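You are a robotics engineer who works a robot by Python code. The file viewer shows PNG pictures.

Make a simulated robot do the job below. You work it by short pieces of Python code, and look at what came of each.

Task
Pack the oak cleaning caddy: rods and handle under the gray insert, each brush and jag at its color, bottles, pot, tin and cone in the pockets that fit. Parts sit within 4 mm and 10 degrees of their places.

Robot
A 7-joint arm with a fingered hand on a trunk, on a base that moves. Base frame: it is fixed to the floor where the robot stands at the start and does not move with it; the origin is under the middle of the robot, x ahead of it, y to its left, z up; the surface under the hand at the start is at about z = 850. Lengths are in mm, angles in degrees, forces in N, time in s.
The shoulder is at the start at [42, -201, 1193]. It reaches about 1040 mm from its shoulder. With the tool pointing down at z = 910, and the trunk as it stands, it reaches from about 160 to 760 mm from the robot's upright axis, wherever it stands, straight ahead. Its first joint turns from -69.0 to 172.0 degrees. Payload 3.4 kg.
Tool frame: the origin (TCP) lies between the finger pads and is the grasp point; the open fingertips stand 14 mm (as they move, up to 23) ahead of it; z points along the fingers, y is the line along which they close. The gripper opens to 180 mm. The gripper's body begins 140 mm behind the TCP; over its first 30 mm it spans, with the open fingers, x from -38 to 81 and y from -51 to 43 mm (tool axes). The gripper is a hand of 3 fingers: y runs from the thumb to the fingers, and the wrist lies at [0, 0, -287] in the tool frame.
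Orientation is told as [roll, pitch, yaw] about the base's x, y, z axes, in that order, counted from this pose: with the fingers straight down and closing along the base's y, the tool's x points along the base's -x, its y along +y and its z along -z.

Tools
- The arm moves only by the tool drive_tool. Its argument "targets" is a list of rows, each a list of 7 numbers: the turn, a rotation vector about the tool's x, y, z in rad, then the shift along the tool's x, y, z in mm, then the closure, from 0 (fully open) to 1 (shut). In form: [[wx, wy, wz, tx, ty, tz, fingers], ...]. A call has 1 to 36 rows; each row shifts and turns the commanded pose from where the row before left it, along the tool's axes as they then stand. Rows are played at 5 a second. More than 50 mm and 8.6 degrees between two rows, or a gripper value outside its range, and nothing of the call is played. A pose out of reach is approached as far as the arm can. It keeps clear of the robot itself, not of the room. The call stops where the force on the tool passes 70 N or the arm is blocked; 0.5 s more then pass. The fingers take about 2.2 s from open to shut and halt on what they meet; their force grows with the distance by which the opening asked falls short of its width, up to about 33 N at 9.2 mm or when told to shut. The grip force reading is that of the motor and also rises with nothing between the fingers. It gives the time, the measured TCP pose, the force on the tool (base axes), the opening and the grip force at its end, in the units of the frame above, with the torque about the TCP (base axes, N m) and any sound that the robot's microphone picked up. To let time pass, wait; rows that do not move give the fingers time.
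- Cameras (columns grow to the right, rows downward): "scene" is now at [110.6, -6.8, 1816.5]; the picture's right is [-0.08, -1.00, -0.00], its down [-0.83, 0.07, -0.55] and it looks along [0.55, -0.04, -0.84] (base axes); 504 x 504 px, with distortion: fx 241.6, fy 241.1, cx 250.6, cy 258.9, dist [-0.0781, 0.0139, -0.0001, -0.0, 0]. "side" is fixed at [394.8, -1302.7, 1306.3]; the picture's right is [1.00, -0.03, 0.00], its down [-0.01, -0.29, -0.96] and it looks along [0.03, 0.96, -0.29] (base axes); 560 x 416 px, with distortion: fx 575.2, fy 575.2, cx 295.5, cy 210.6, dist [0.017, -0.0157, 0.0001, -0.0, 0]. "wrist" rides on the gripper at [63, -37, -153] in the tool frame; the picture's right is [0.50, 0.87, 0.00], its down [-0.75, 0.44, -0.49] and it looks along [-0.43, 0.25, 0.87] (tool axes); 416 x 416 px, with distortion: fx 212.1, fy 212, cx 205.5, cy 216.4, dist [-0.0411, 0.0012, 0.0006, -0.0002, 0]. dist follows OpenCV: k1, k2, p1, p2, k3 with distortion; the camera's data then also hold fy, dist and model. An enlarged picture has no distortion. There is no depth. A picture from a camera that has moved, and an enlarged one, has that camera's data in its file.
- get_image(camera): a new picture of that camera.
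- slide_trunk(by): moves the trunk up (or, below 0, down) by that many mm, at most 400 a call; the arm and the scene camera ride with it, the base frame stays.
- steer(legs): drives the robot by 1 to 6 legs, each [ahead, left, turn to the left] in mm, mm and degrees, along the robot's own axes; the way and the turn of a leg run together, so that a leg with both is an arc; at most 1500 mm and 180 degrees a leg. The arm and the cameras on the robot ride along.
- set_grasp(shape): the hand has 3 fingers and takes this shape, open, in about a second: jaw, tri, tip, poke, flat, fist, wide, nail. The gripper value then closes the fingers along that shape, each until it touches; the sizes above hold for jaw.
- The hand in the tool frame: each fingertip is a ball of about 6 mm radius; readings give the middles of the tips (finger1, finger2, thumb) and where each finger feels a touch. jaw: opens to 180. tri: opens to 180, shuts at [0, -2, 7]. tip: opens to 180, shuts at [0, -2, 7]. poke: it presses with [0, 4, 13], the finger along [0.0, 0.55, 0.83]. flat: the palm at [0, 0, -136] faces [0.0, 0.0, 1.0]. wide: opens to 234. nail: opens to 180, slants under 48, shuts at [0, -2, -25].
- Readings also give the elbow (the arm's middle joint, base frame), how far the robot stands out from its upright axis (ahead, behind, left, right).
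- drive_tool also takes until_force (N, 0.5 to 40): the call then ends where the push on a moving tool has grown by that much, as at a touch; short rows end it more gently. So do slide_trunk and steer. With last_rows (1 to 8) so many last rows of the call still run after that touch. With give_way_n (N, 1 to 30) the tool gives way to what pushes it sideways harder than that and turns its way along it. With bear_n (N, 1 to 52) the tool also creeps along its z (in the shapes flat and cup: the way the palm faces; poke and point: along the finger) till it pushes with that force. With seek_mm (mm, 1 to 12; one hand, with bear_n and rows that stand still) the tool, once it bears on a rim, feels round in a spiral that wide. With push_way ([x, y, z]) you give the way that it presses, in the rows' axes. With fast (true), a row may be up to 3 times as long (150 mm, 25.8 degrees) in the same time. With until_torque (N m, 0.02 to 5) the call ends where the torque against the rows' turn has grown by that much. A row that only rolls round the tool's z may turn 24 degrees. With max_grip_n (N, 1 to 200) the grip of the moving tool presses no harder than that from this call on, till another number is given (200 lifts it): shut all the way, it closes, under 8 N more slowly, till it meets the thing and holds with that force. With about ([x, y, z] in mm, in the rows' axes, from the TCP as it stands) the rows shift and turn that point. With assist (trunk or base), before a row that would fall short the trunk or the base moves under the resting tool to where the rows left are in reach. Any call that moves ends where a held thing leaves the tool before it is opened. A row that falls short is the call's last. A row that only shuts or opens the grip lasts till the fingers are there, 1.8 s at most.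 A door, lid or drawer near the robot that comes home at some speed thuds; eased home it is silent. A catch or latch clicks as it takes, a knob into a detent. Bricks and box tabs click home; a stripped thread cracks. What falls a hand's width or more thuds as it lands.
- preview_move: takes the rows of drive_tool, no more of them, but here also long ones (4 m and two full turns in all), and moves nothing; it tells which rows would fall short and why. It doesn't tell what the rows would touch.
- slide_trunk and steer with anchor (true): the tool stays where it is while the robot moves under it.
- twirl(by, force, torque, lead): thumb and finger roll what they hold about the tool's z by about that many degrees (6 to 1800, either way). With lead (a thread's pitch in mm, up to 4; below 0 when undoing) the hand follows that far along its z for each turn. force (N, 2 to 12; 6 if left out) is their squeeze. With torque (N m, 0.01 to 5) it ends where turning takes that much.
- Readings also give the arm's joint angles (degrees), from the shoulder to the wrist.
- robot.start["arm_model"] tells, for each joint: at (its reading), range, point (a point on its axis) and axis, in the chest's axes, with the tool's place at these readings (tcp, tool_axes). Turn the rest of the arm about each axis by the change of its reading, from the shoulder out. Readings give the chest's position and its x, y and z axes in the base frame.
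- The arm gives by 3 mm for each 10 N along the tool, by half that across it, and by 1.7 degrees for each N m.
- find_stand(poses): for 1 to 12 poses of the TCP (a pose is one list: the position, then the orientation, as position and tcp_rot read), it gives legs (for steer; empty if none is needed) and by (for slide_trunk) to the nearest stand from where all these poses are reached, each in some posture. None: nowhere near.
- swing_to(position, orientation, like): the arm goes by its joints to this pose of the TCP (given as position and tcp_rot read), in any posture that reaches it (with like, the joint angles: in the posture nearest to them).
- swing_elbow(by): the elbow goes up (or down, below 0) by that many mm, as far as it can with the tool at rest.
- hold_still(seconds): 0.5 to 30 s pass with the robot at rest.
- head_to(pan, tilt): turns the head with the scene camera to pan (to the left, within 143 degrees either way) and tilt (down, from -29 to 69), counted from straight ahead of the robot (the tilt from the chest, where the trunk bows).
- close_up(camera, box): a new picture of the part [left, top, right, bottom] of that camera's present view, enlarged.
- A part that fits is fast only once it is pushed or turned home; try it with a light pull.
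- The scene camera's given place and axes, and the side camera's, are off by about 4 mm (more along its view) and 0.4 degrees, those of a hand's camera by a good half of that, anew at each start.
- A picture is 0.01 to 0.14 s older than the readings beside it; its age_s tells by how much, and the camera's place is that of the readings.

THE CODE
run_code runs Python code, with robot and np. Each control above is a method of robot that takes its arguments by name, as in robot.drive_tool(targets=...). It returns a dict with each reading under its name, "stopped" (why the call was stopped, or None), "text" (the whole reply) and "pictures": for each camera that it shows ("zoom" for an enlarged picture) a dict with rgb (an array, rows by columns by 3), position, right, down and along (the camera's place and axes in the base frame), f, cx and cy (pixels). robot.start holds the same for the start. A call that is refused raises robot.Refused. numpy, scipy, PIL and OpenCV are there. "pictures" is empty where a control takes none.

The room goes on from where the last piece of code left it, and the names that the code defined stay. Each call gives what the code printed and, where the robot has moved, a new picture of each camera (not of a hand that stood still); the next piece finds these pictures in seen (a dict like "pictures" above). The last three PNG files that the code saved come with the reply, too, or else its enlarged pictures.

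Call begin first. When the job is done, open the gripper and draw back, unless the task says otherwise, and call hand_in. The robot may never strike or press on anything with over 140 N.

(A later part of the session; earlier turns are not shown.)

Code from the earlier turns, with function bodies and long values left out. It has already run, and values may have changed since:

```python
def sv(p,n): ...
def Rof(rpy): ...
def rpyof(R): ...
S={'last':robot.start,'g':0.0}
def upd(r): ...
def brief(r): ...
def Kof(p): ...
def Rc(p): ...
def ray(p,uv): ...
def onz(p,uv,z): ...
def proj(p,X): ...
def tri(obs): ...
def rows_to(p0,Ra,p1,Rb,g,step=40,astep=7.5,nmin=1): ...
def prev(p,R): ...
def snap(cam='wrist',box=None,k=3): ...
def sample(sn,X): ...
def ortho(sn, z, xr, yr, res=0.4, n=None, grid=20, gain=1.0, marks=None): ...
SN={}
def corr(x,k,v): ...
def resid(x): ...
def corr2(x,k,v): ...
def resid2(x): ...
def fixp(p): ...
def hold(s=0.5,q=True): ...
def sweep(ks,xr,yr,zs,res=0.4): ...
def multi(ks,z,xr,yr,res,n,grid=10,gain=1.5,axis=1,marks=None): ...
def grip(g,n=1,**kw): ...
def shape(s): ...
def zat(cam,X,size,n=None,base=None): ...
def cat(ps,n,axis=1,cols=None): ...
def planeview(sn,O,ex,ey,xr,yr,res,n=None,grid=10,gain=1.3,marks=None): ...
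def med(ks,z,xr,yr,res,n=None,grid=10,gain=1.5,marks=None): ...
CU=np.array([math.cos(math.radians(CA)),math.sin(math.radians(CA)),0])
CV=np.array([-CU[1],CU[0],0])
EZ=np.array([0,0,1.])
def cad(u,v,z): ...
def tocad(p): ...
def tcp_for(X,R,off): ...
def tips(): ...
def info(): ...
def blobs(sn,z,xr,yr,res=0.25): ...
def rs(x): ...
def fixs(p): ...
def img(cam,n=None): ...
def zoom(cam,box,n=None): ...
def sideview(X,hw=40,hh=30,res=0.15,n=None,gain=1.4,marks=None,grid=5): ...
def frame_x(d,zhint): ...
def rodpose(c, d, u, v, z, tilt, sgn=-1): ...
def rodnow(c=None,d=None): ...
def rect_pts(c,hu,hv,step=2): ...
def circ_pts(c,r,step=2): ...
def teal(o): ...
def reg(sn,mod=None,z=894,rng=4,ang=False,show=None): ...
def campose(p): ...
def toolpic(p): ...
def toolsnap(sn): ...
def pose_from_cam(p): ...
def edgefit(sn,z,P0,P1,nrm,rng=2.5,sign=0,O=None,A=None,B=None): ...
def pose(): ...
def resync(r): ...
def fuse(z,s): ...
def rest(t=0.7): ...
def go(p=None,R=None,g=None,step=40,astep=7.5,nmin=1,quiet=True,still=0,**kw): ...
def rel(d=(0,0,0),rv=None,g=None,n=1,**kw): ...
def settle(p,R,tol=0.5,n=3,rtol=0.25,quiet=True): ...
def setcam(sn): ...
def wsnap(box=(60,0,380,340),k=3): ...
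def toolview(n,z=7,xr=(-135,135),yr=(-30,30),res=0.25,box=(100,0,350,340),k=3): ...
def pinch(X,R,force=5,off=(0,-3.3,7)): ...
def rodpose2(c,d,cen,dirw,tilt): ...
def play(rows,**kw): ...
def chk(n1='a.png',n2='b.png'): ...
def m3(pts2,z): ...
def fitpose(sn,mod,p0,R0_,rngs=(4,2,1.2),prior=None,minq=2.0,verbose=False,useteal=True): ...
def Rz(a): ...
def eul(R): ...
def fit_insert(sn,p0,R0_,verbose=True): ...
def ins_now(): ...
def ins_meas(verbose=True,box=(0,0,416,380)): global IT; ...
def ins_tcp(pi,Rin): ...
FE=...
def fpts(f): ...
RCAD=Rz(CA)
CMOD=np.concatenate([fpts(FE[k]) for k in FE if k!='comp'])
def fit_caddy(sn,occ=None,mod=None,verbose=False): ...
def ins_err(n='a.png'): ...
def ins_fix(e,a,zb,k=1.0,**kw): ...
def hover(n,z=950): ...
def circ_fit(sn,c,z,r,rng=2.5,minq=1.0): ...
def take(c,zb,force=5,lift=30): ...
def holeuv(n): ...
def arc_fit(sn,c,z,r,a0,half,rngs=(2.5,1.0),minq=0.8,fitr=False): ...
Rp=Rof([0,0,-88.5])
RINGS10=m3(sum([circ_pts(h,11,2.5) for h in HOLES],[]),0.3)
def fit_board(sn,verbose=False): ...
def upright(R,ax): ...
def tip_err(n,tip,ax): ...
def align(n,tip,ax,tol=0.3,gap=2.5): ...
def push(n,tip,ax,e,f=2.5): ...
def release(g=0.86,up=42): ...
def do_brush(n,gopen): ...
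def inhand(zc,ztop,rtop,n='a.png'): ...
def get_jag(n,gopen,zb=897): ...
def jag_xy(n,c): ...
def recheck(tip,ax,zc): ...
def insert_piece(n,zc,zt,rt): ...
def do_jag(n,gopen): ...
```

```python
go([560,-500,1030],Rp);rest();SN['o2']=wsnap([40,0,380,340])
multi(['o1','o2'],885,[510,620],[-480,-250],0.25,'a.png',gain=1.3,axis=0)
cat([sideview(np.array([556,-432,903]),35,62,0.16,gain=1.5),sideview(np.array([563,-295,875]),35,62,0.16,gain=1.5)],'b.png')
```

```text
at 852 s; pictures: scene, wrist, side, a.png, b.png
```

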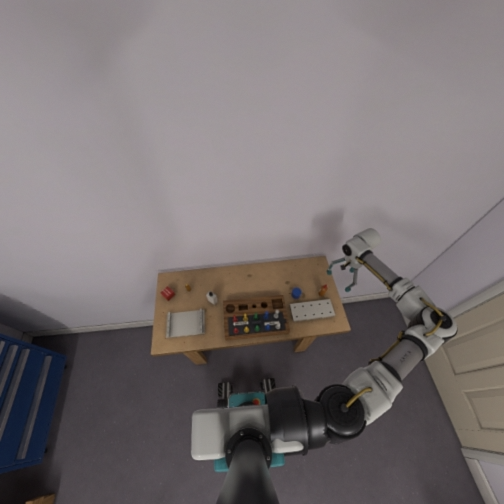

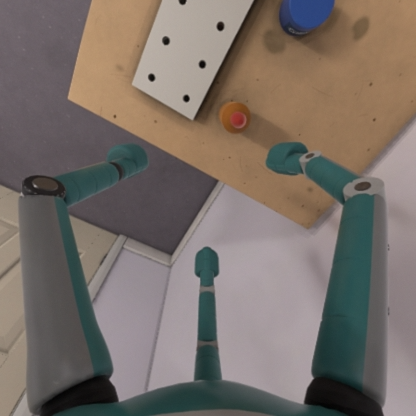

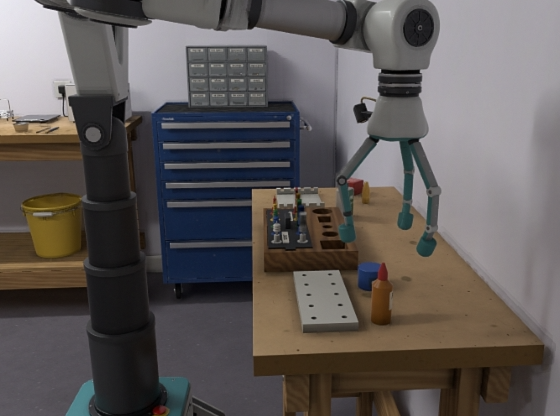

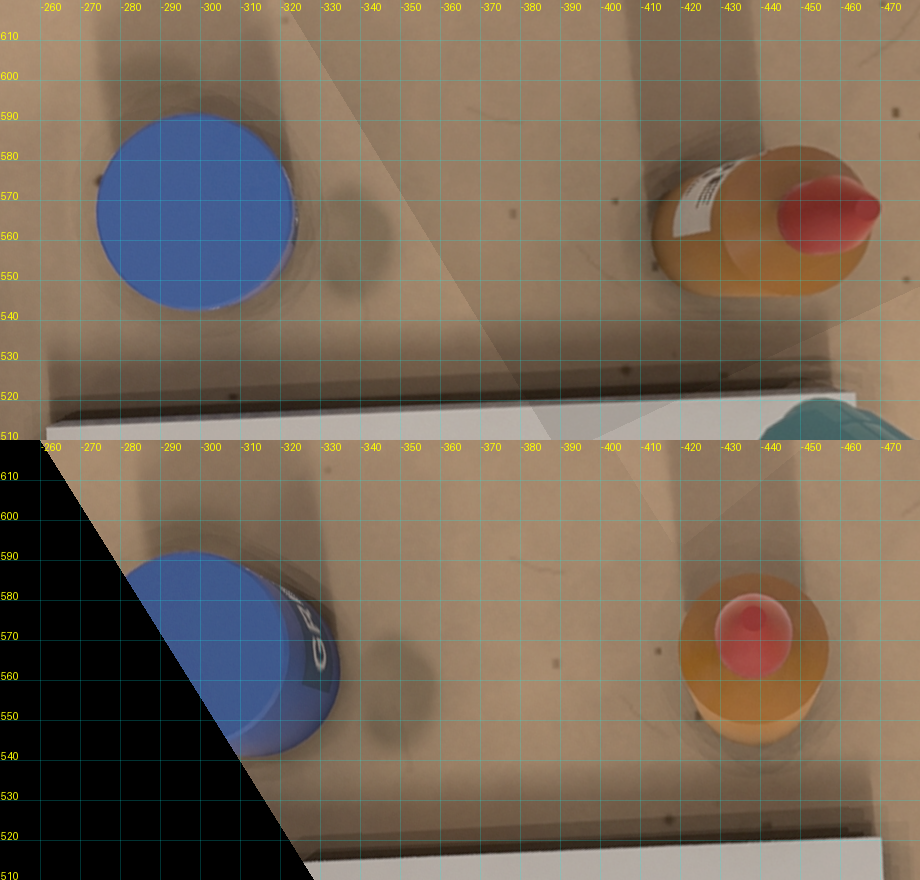

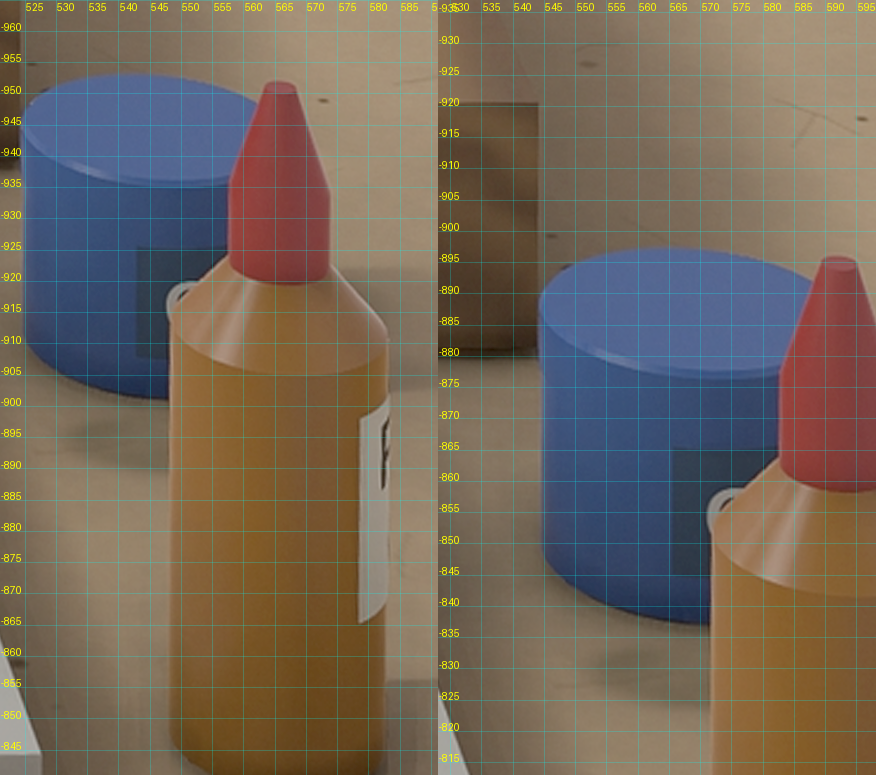

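```python
for n,(u,v) in {k:(FE[k][1],FE[k][2]) for k in ['pot','rect','cone','oil','tin']}.items():
    c=cad(u,v,0);f=FE[n];hh=f[3]*0.9;hv=(f[4] if f[0]=='r' else f[3])*0.9
    print(n,c[:2],sweep(['h','all1','ins','d','e'],[c[0]-hh*0.75,c[0]+hh*0.75],[c[1]-hv*0.75,c[1]+hv*0.75],np.arange(852,888,1.0),0.3))
go([560,-100,1040],Rp);go([610,130,1040],Rp);rest();SN['l1']=wsnap([40,0,380,340])
go([640,290,1020],Rp);rest();SN['l2']=wsnap([40,0,380,340]);print(S['last']['joint angles'])
multi(['l1','l2'],849.5,[520,690],[80,430],0.32,'a.png',gain=1.3,axis=0)
cat([sideview(np.array([572,135,895]),40,55,0.16,gain=1.5),sideview(np.array([640,275,885]),60,55,0.16,gain=1.5)],'b.png')
```

```text
pot [501.8  49.6] (np.float64(886.0), 0.31)
rect [503.6 -14.2] (np.float64(877.0), 0.32)
cone [505.  -70.1] (np.float64(887.0), 0.42)
oil [ 506.4 -120. ] (np.float64(886.0), 0.25)
tin [ 508.2 -186.8] (np.float64(881.0), 0.25)
Traceback (most recent call last):
  File "code96", line 6, in <module>
    go([640,290,1020],Rp);rest();SN['l2']=wsnap([40,0,380,340]);print(S['last']['joint angles'])
    ~~^^^^^^^^^^^^^^^^^^^
  File "code47", line 36, in go
    r=play(rows[:36],**kw); rows=rows[36:]
  File "code52", line 7, in play
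    if not t.startswith('every row'): raise RuntimeError(t)
                                      ^^^^^^^^^^^^^^^^^^^^^
RuntimeError: would fall short: row 4, 5 (row 4: joint 2 at its end (1 is at the shoulder); short by 30.0 mm and 0.0 degrees; no clear posture reaches the last pose from here; it does with the base 71.0 mm ahead and 71.0 to the left; it does with the tool turned by [22.0, -21.0, 0.0] degrees about the base axes; with assist the robot looks for a place from which the rows are in reach)
fingertips at the last pose, as now bent (base frame): [[666.0, 342.0, 1010.0], [669.0, 238.0, 1012.0], [577.0, 288.0, 1012.0]]
at 859 s; pictures: scene, wrist, side, 2424_zoom.png, 2425_zoom.png, 2426_zoom.png
```

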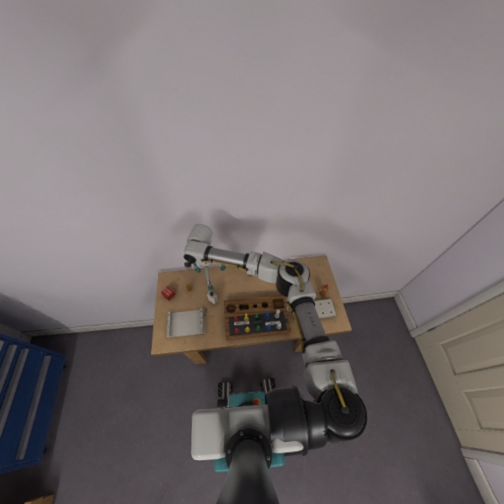

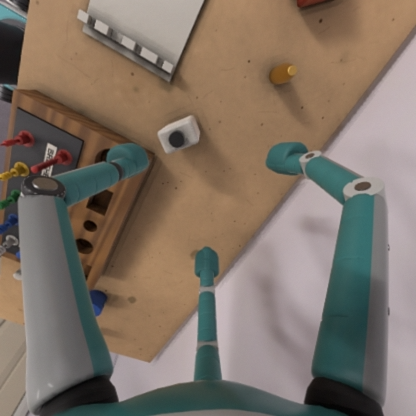

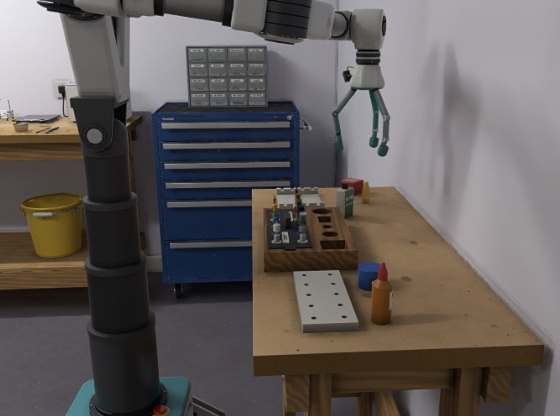

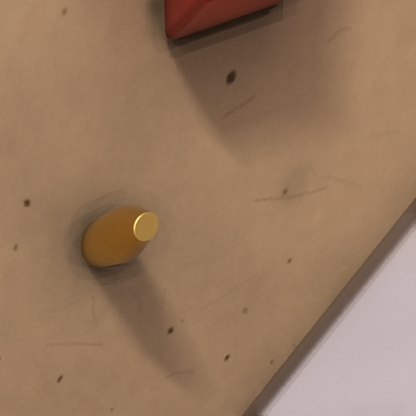

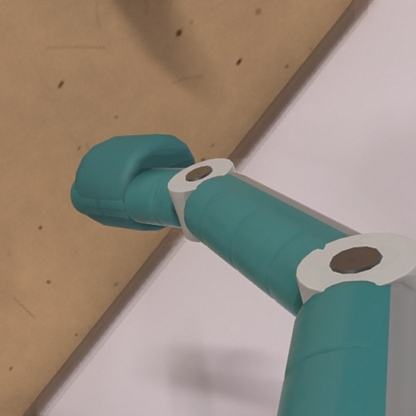

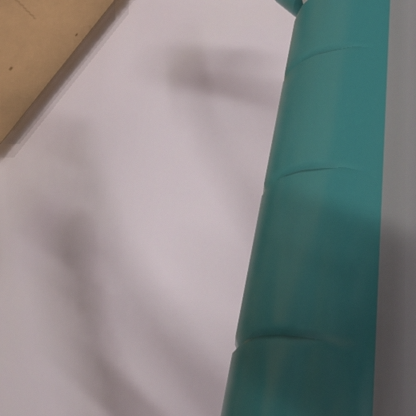

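```python
sc=snap('scene',[140,300,360,470],3)
ortho(sc,0,[-300,600],[-600,700],1.3,'a.png',grid=100,gain=1.8)
print(robot.find_stand(poses=[[615,385,900,0,0,90],[615,385,1010,0,0,90],[640,275,900,0,0,90],[565,-435,900,0,0,90],[565,-435,1030,0,0,90],[508,-187,920,0,0,91]])['text'])
L=[]
for k in ['all1','d']:
    L.append(planeview(SN[k],cad(0,0,894),-CV,-CU,[-150,150],[-122,-60],0.27,gain=2,grid=10));print(tocad(SN[k]['base']['position']))
cat(L,'b.png',axis=0)
```

```text
legs: [[150.0, 150.0, 0.0], [0.0, 0.0, 15.0]]
by: 0.0
[  18.    34.8 1185.8]
[  70.9  105.7 1187.1]
at 859 s; pictures: scene, wrist, side, a.png, b.png
```

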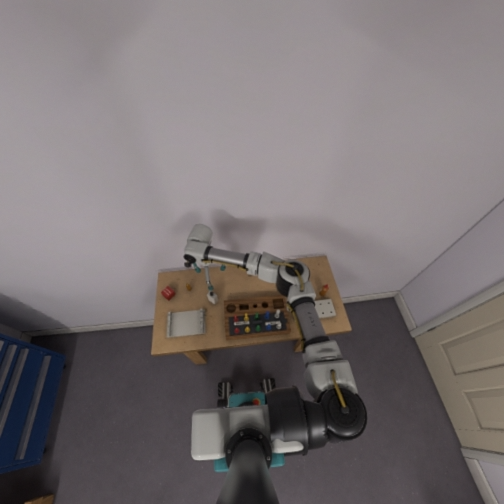

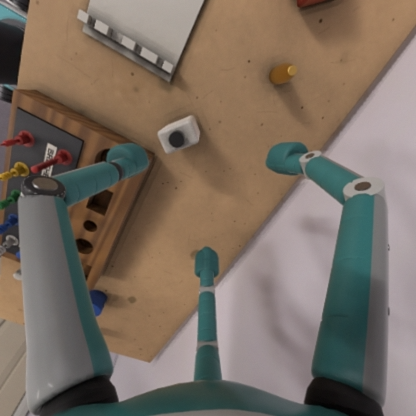

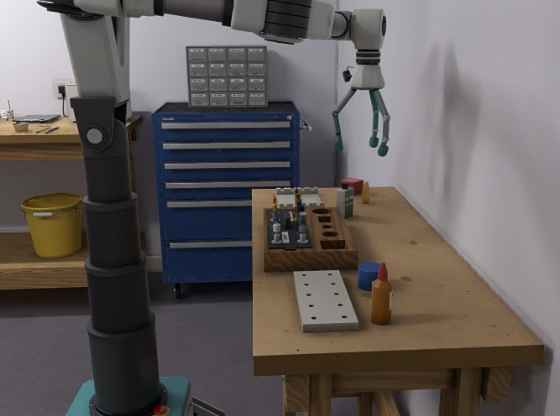

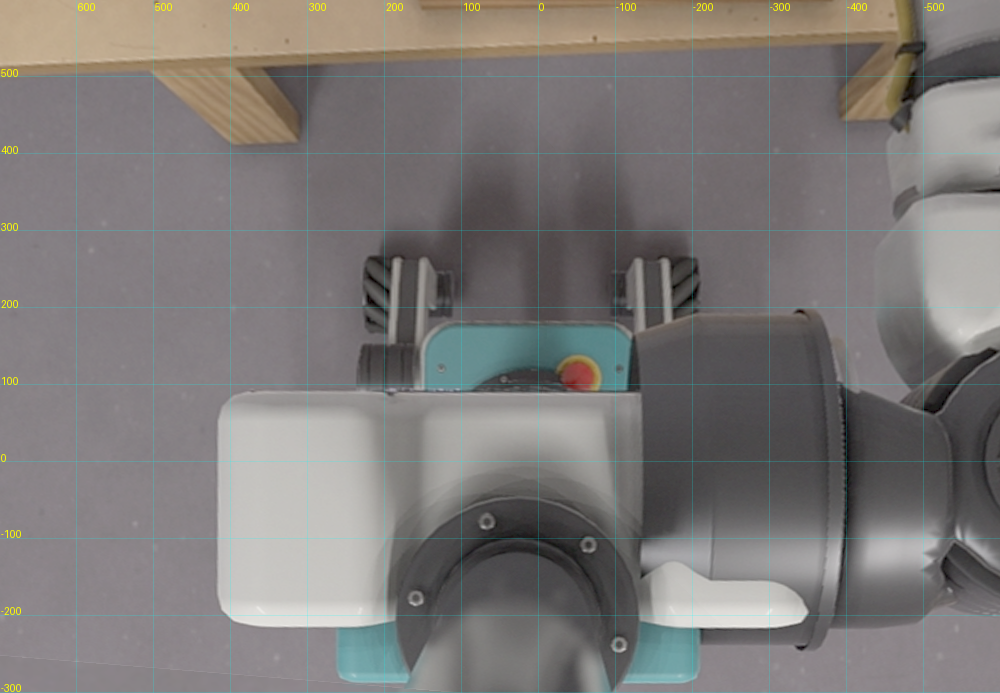

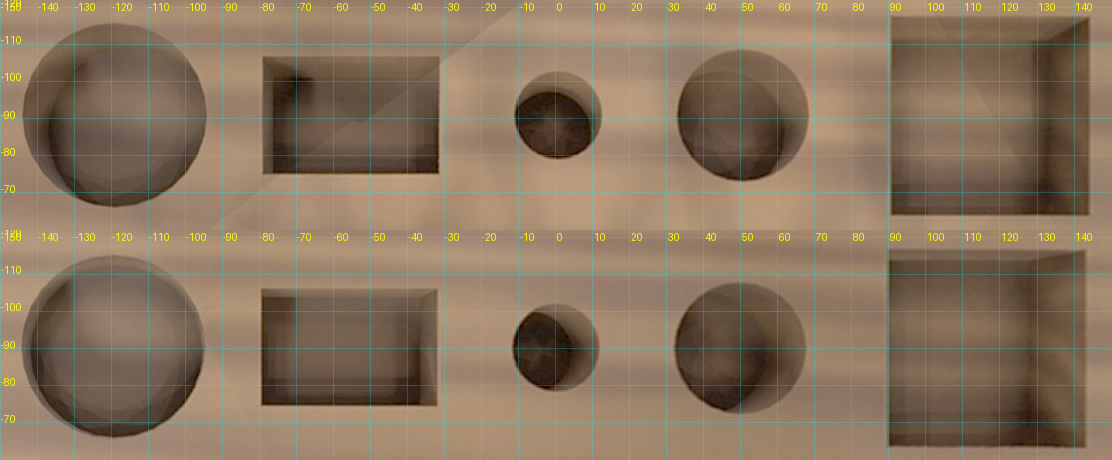

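```python
go([560,-100,1040],[0,0,0],g=0.66);Rq=Rof([0,0,91.5]);go([567,-298,1020],Rq);go([567,-298,915],Rq,step=20);settle([567,-298,915],Rq,n=1,tol=0.8);info();print(S['last']['joint angles'])
sn=wsnap([120,90,290,260])
c,r,q,k=circ_fit(sn,[567,-298],887.3,24);print(c,r,q,k)
multi([sn],887.3,[527,607],[-338,-258],0.15,'a.png',gain=1.3,marks=[c])
```

```text
pos [567.3, -297.9, 915.2] [-0.2, 0.0, 91.6] F [-0.23, 0.23, -0.3] Tq [-0.01, 0.0, 0.04] gap 59.9 gf 0.1 tips [[32.0, 18.6, 6.8], [-32.0, 17.6, 8.4], [-0.3, -36.9, 7.9]] touch None
[74.9, 51.8, -99.0, 98.6, 76.6, -70.9, -131.9]
[ 567.5 -299.4  887.3] 24.445861686563923 0.03731239380006085 203
at 869 s; pictures: scene, wrist, side, a.png
```

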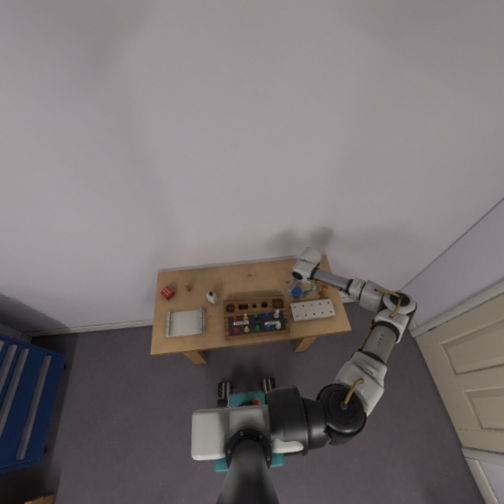

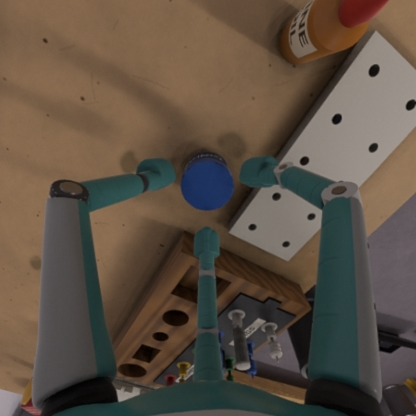

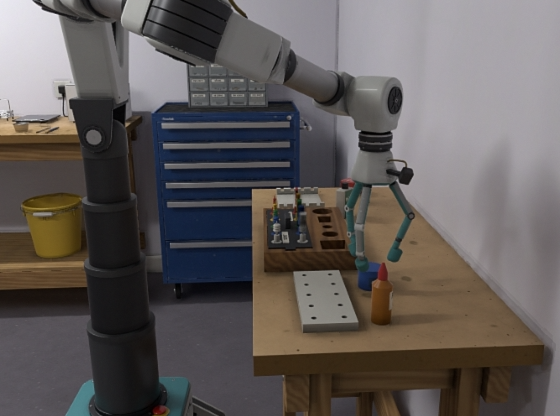

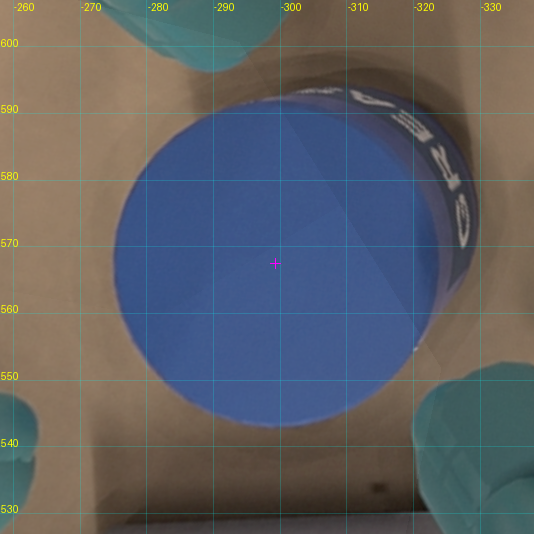

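```python
with np.printoptions(precision=2):
  for z in [887.5,889.5]:
    print(z,circ_fit(sn,[567.5,-299.4],z,24.3),circ_fit(SN['o1'],[567,-298.5],z,24.3))
  for r in [23.5,24,24.4]:
    print(r,arc_fit(sn,[567.5,-299.4],849.7,r,-60,55,minq=0.4))
z=zat('side',np.array([567.5,-299.4,872]),70)
planeview(z,[0,-299.4,0],[1,0,0],-EZ,[535,600],[-905,-835],0.1,'a.png',grid=5,gain=1.6);
```

```text
887.5 (array([ 567.58, -299.45,  887.5 ]), np.float64(24.418272413507907), 0.036766347941057674, 204) (array([ 566.92, -298.88,  887.5 ]), np.float64(24.39149857166402), 0.03863324053274166, 219)
889.5 (array([ 568.01, -300.11,  889.5 ]), np.float64(24.151407719781705), 0.03473609414762326, 199) (array([ 566.78, -299.15,  889.5 ]), np.float64(24.229019409233786), 0.04005773056222591, 217)
23.5 (array([ 566.87, -297.77,  849.7 ]), 0.14501892799167063, 32)
24 (array([ 566.42, -297.5 ,  849.7 ]), 0.14512354494725543, 36)
24.4 (array([ 566.11, -297.31,  849.7 ]), 0.13490588608683174, 32)
at 869 s; pictures: a.png
```

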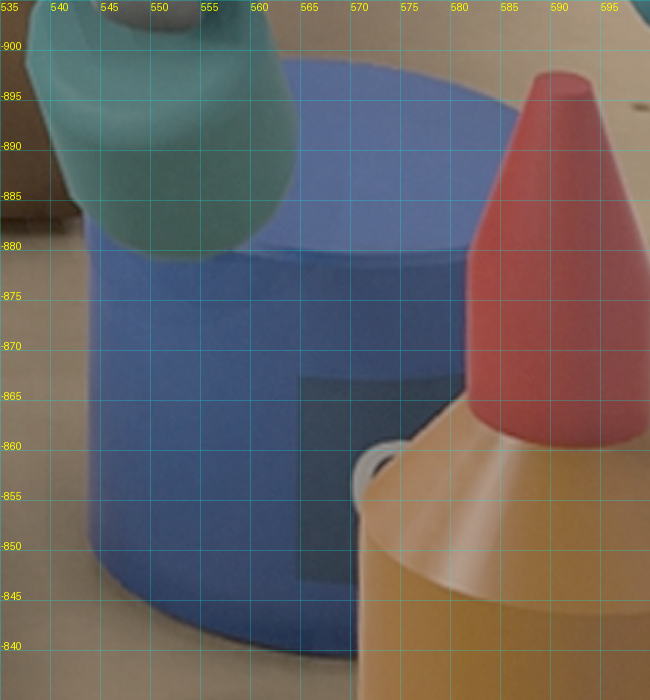

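```python
def take2(c,zb,R,force=8,lift=10):
    T=np.array([c[0],c[1],zb+7]);r=go(T,R,step=6,until_force=3)
    assert not r['stopped']
    settle(T,R,tol=np.array([0.5,0.5,0.6]),n=2,rtol=0.6)
    grip(1.0,3,max_grip_n=force);grip(1.0,3);hold();info()
    r=rel(EZ*lift,n=3);rest();info()
take2([567.5,-299.3],882.5,Rq,8,lift=15)
def cyl_inhand(ztop,rtop,zbot,rbot,n='a.png',hw=36,c0=(0,0)):
    sn=toolsnap(wsnap([130,105,280,255],4))
    t,q,k=arc_fit(sn,c0,ztop,rtop,149,100,rngs=(3,1.5,0.8))
    b,q2,k2=arc_fit(sn,t,zbot,rbot,-31,50,rngs=(2.5,1.2,0.8),minq=0.5)
    ax=(b-t)/np.linalg.norm(b-t)
    with np.printoptions(precision=2): print('top',t,round(q,2),k,'bottom',b,round(q2,2),k2,'tilt',np.degrees(ax[:2]))
    cat([planeview(sn,[0,0,z],[1,0,0],[0,1,0],[-hw,hw],[-hw,hw],hw/250,grid=10,gain=1.6,marks=[(c[0],c[1],r)]) for z,c,r in[(ztop,t,rtop),(zbot,b,rbot)]],n)
    return b,ax
bot,ax=cyl_inhand(7+882.5-888,24.4,7+882.5-851,24)
p,R=pose();sideview(p+[0,0,-22],35,35,0.12,'b.png',gain=1.6,marks=[p+R@bot]);
```

```text
pos [567.0, -300.3, 888.2] [0.0, 0.4, 91.2] F [-0.2, 0.03, 0.47] Tq [0.01, 0.0, 0.0] gap 43.7 gf 8.1 tips [[25.6, 15.4, 6.4], [-23.3, 13.2, 7.2], [0.0, -26.5, 7.5]] touch [[22.1, 13.4, 6.6], [-21.6, 13.1, 6.4], [-0.2, -22.0, 7.2]]
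 pos [567.2, -300.8, 904.8] [0.0, 0.4, 91.2] F [-0.17, 0.05, -0.65] Tq [-0.01, 0.02, 0.0] gap 43.3 gf 8.1 tips [[25.3, 14.6, 7.1], [-23.3, 13.2, 7.2], [0.0, -26.5, 7.5]] touch [[21.9, 13.2, 7.6], [-20.5, 13.2, 6.7], [-0.1, -21.7, 7.1]]
top [0.69 1.75 1.5 ] 0.04 40 bottom [-1.76  3.06 38.5 ] 0.08 33 tilt [-3.78  2.02]
at 876 s; pictures: scene, wrist, side, a.png, b.png
```

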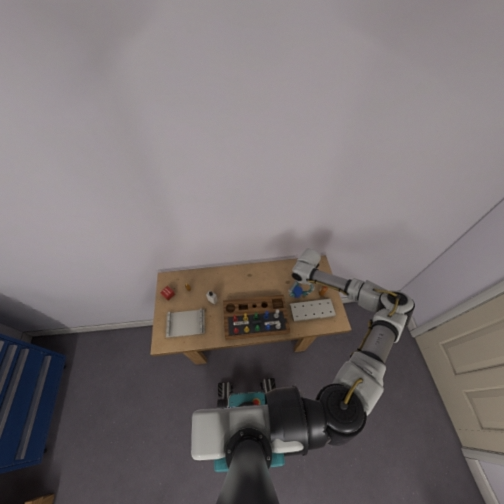

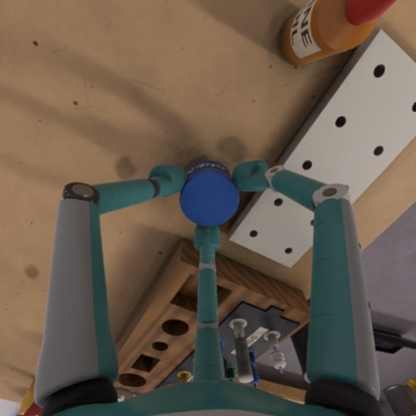

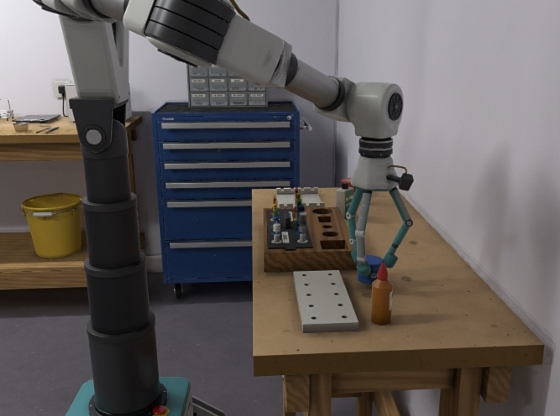

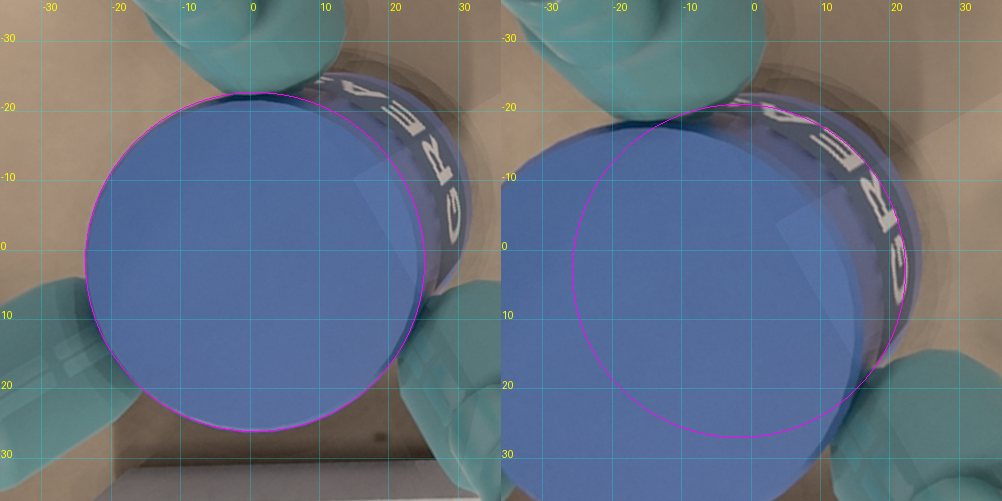

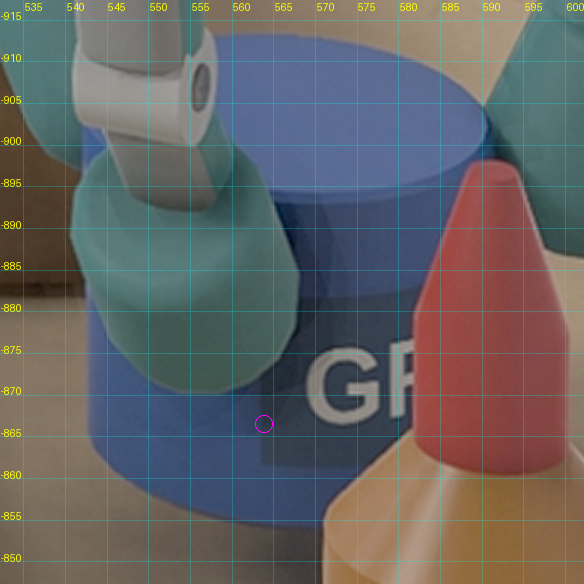

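```python
def cyl_inhand(ztop,rtop,zbot,rbot,n='a.png',hw=36,c0=(0,0),brng=(1.2,0.7)):
    sn=toolsnap(wsnap([130,105,280,255],4))
    t,q,k=arc_fit(sn,c0,ztop,rtop,149,100,rngs=(3,1.5,0.8))
    b,q2,k2=arc_fit(sn,t,zbot,rbot,-31,50,rngs=brng,minq=0.5)
    ax=(b-t)/np.linalg.norm(b-t)
    with np.printoptions(precision=2): print('top',t,round(q,2),k,'bottom',b,round(q2,2),k2,'tilt',np.degrees(ax[:2]))
    cat([planeview(sn,[0,0,z],[1,0,0],[0,1,0],[-hw,hw],[-hw,hw],hw/200,grid=10,gain=1.6,marks=[(c[0],c[1],r)]) for z,c,r in[(ztop,t,rtop),(zbot,b,rbot)]],n)
    return b,ax
FILLED=set()
def fit_cad2(sn,skip):
    m=np.concatenate([fpts(FE[k]) for k in FE if k not in skip and k not in FILLED and k!='comp'])
    r=RINGS10.copy();r[:,2]+=2.3;r[:,0]+=0.2
    return fitpose(sn,np.r_[m,r],cad(-0.5,-0.8,894),RCAD,rngs=(3,1.5,1.0),prior=[5,5,1,.15,.15,.3],minq=0.7)
def pk_err(n,bot,Rax=None,save=None):
    sn=wsnap([30,20,380,370],2.5);pc,Rcd=fit_cad2(sn,[n]);h=pc+Rcd@[FE[n][1],FE[n][2],0];p,R=pose()
    e=p+R@bot-h
    with np.printoptions(precision=2): print(' err',e,'caddy',tocad(pc),eul(Rcd),'n',fitpose.last[0].sum(),round(float(np.median(abs(fitpose.last[2]))),3))
    if save: planeview(sn,pc,-Rcd[:,1],-Rcd[:,0],[-165,165],[-140,65],0.35,save,gain=1.6,grid=0,marks=[(-q[1],-q[0],0.3) for q in CMOD])
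    return e,h,Rcd
def pk_align(n,bot,R,gap=2.5,tol=0.35):
    h=cad(FE[n][1]-0.5,FE[n][2]-0.8,894)
    go(h+EZ*(gap+1.5)-R@bot,R,step=5,until_force=2.5);rest()
    for i in range(5):
        e,h,Rcd=pk_err(n,bot,save='c.png' if i==0 else None)
        if np.abs(e[:2]).max()<tol or i==4: break
        rel([-e[0]*0.75,-e[1]*0.75,max(gap-e[2],-0.8) if e[2]>gap else 0]);rest()
    return e,h
go([567,-299,968],step=12);go([508,-200,968],step=20);go([503,50,968],step=25);rest();info()
bot,ax=cyl_inhand(1.5,24.4,38.5,24)
bot=bot+ax*1.5
R=upright(Rq,ax) if np.degrees(np.linalg.norm(ax[:2]))>0.8 else Rq
e,h=pk_align('pot',bot,R);info()
sideview(h+[0,0,12],35,30,0.12,'b.png',gain=1.6);
```

```text
pos [502.3, 49.8, 967.7] [-0.4, 0.0, 91.2] F [-0.35, -0.13, -0.73] Tq [0.0, 0.01, -0.01] gap 43.9 gf 8.1 tips [[25.3, 14.6, 7.1], [-24.3, 13.9, 6.8], [0.0, -26.5, 7.5]] touch [[22.1, 13.4, 7.2], [-21.1, 13.3, 6.9], [0.7, -22.0, 7.0]]
top [0.58 1.82 1.5 ] 0.04 40 bottom [ 0.69  1.56 38.5 ] 0.02 40 tilt [ 0.17 -0.4 ]
 err [-0.24  0.02  4.  ] caddy [ -0.29  -1.66 893.63] [ 0.02 -0.    1.59] n 377 0.071
 pos [502.6, 48.0, 937.3] [-0.1, 0.3, 91.7] F [0.01, -0.16, -0.81] Tq [-0.03, 0.02, 0.05] gap 44.3 gf 8.1 tips [[25.3, 15.2, 6.0], [-25.0, 14.4, 7.4], [0.0, -26.5, 7.5]] touch [[20.6, 13.6, 6.2], [-21.5, 11.5, 7.2], [0.0, -22.0, 6.9]]
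at 885 s; pictures: scene, wrist, side, a.png, c.png, b.png
```

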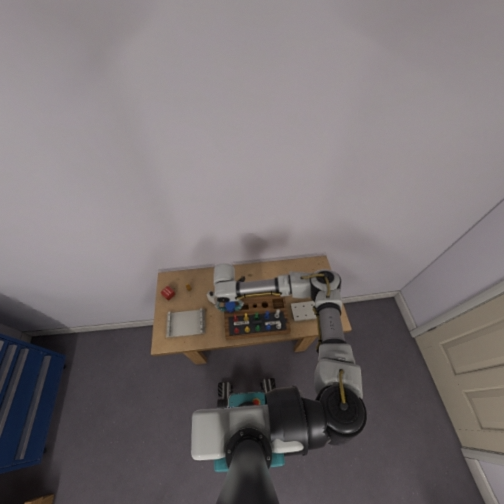

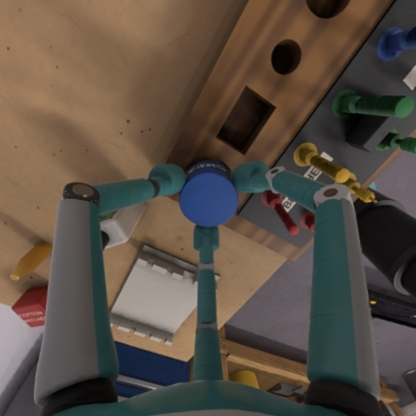

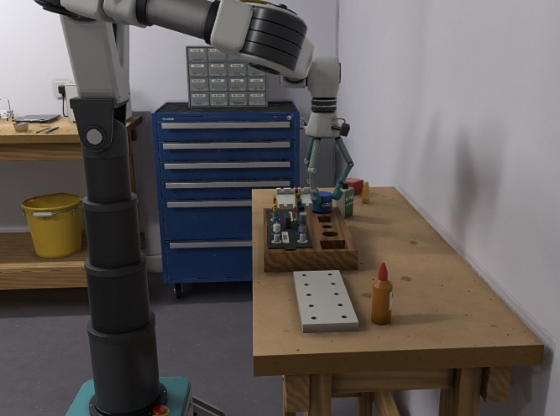

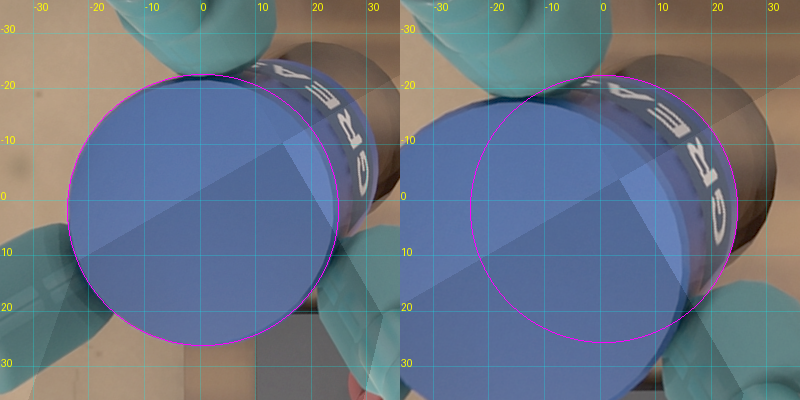

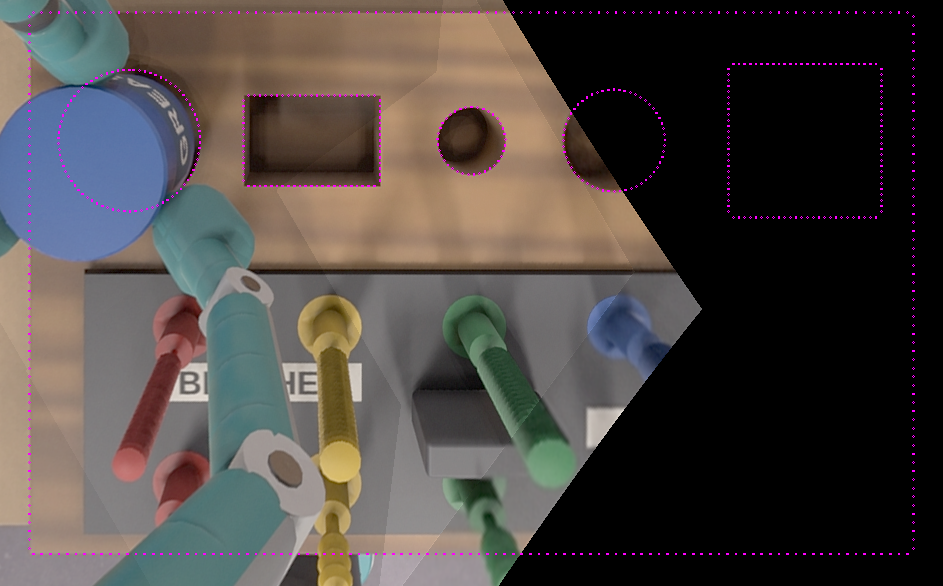

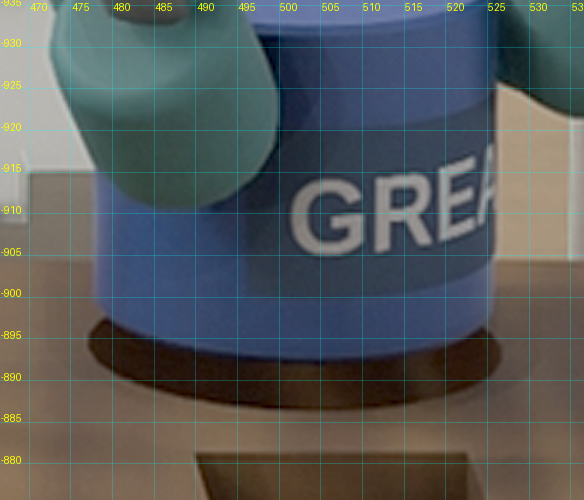

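```python
def pk_push(n,bot,e,f=3.0):
    r=rel(-EZ*(e[2]+22),n=16,until_force=f);rest();info()
    e,h,_=pk_err(n,bot);return e,h
e,h=pk_push('pot',bot,e)
sideview(h+[0,0,12],35,30,0.12,'b.png',gain=1.6);
```

```text
pos [503.2, 48.2, 912.1] [-0.1, 0.3, 91.7] F [-0.22, -0.27, 1.05] Tq [-0.02, 0.01, 0.0] gap 43.9 gf 8.6 tips [[24.7, 15.4, 7.0], [-23.9, 15.0, 7.2], [0.0, -26.5, 7.5]] touch [[22.3, 12.7, 7.0], [-20.9, 12.9, 6.9], [-0.4, -21.9, 6.7]]
 err [  0.24  -0.24 -20.8 ] caddy [ -0.07  -1.75 893.16] [-0.11  0.05  1.66] n 338 0.065
at 889 s; pictures: scene, wrist, side, b.png
```

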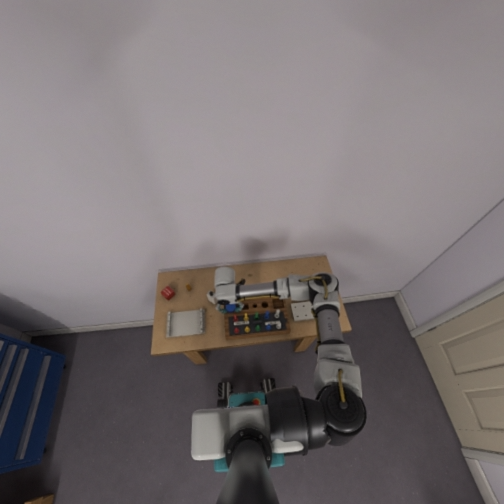

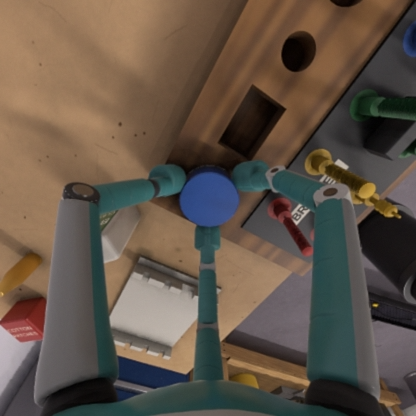

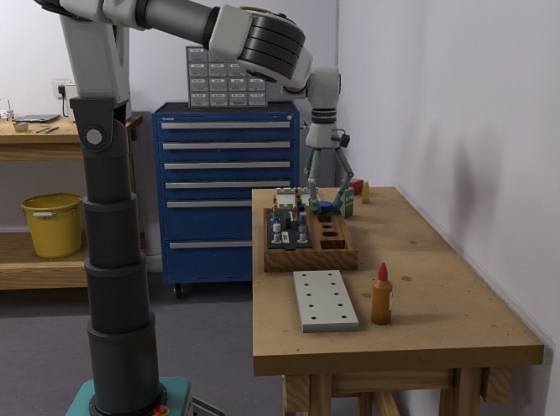

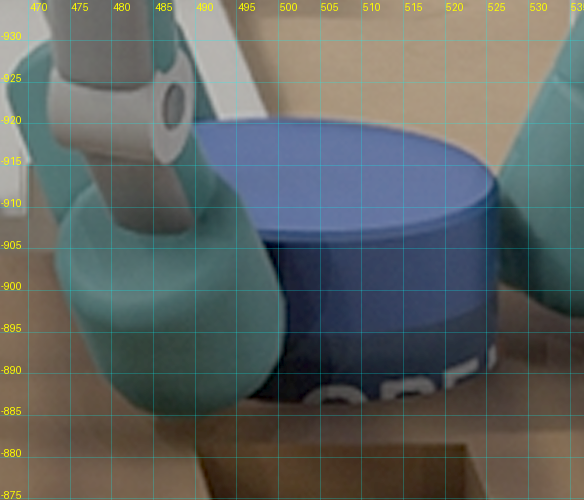

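```python
grip(0.70,2);grip(0.67,2);hold();info()
rel(EZ*60,n=8,until_force=3);go([502,30,1060],Rq);FILLED.add('pot')
r=upd(robot.steer(legs=[[10,200,0]]));print(r['text']);resync(r);rest()
```

```text
pos [503.3, 48.2, 911.8] [-0.1, 0.3, 91.7] F [0.03, 0.23, -0.54] Tq [-0.01, 0.0, 0.01] gap 60.0 gf 0.0 tips [[31.0, 17.7, 6.6], [-31.5, 17.6, 7.8], [0.1, -36.4, 7.1]] touch None
t: 898.3
position: [513.6, 219.3, 1061.3]
tcp_rot: [0.3, -0.5, 91.0]
force: [-0.2, -0.1, 0.0]
torque: [0.01, 0.01, 0.0]
finger_gap: 60.4
grip_force: 0.1
shape: tip
fingertips: [[31.0, 17.7, 6.6], [-31.5, 17.6, 7.8], [0.1, -36.4, 7.1]]
joint angles: [85.3, 22.7, -92.0, 109.9, 84.6, -87.8, -93.7]
elbow: [395.6, -122.3, 1363.2]
trunk travel left (down, up): [-503.0, 39.0]
robot x, y, heading: [12.8, 197.4, -0.3]
stands out: [585.0, 273.0, 268.0, 389.0]
chest position: [14.8, 188.0, 1396.2]
chest axes: [[1.0, -0.0023, -0.0042], [0.0024, 1.0, 0.0064], [0.0042, -0.0064, 1.0]]
head pan, tilt: [-4.6, 56.5]
at 899 s; pictures: scene, wrist, side
```

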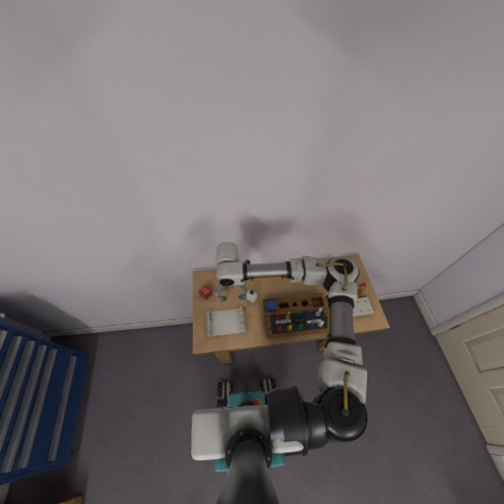

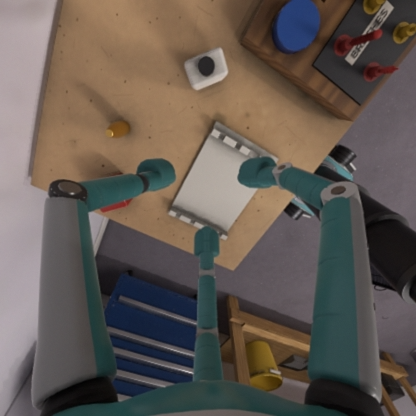

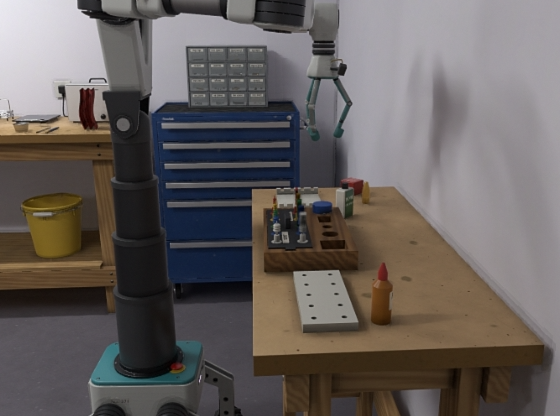

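```python
go([520,60,1040],Rq,g=0.4);rest();sn=wsnap([0,0,416,380]);pc,Rcd=fit_cad2(sn,[])
with np.printoptions(precision=2): print(tocad(pc),eul(Rcd),np.median(abs(fitpose.last[2])))
SN['m0']=sn
go([585,390,1010],Rq);rest();SN['m1']=wsnap([40,0,380,340]);print(S['last']['joint angles'])
go([610,300,1010],[0,0,45]);rest();SN['m2']=wsnap([40,0,380,340])
print('tin top',sweep(['m1','m2','g'],[590,640],[355,415],np.arange(880,915,0.5)))
multi(['m1','m2'],899.5,[570,680],[240,440],0.22,'a.png',gain=1.3,axis=0)
cat([sideview(np.array([572,135,895]),30,55,0.16,gain=1.5),sideview(np.array([625,275,885]),50,55,0.16,gain=1.5)],'b.png')
```

```text
[  0.34  -1.43 893.65] [ 0.03 -0.09  1.59] 0.07774546182410802
[80.7, -6.4, -93.2, 69.4, 81.6, -84.8, -105.2]
tin top (np.float64(892.0), 0.36)
at 908 s; pictures: scene, wrist, side, a.png, b.png
```

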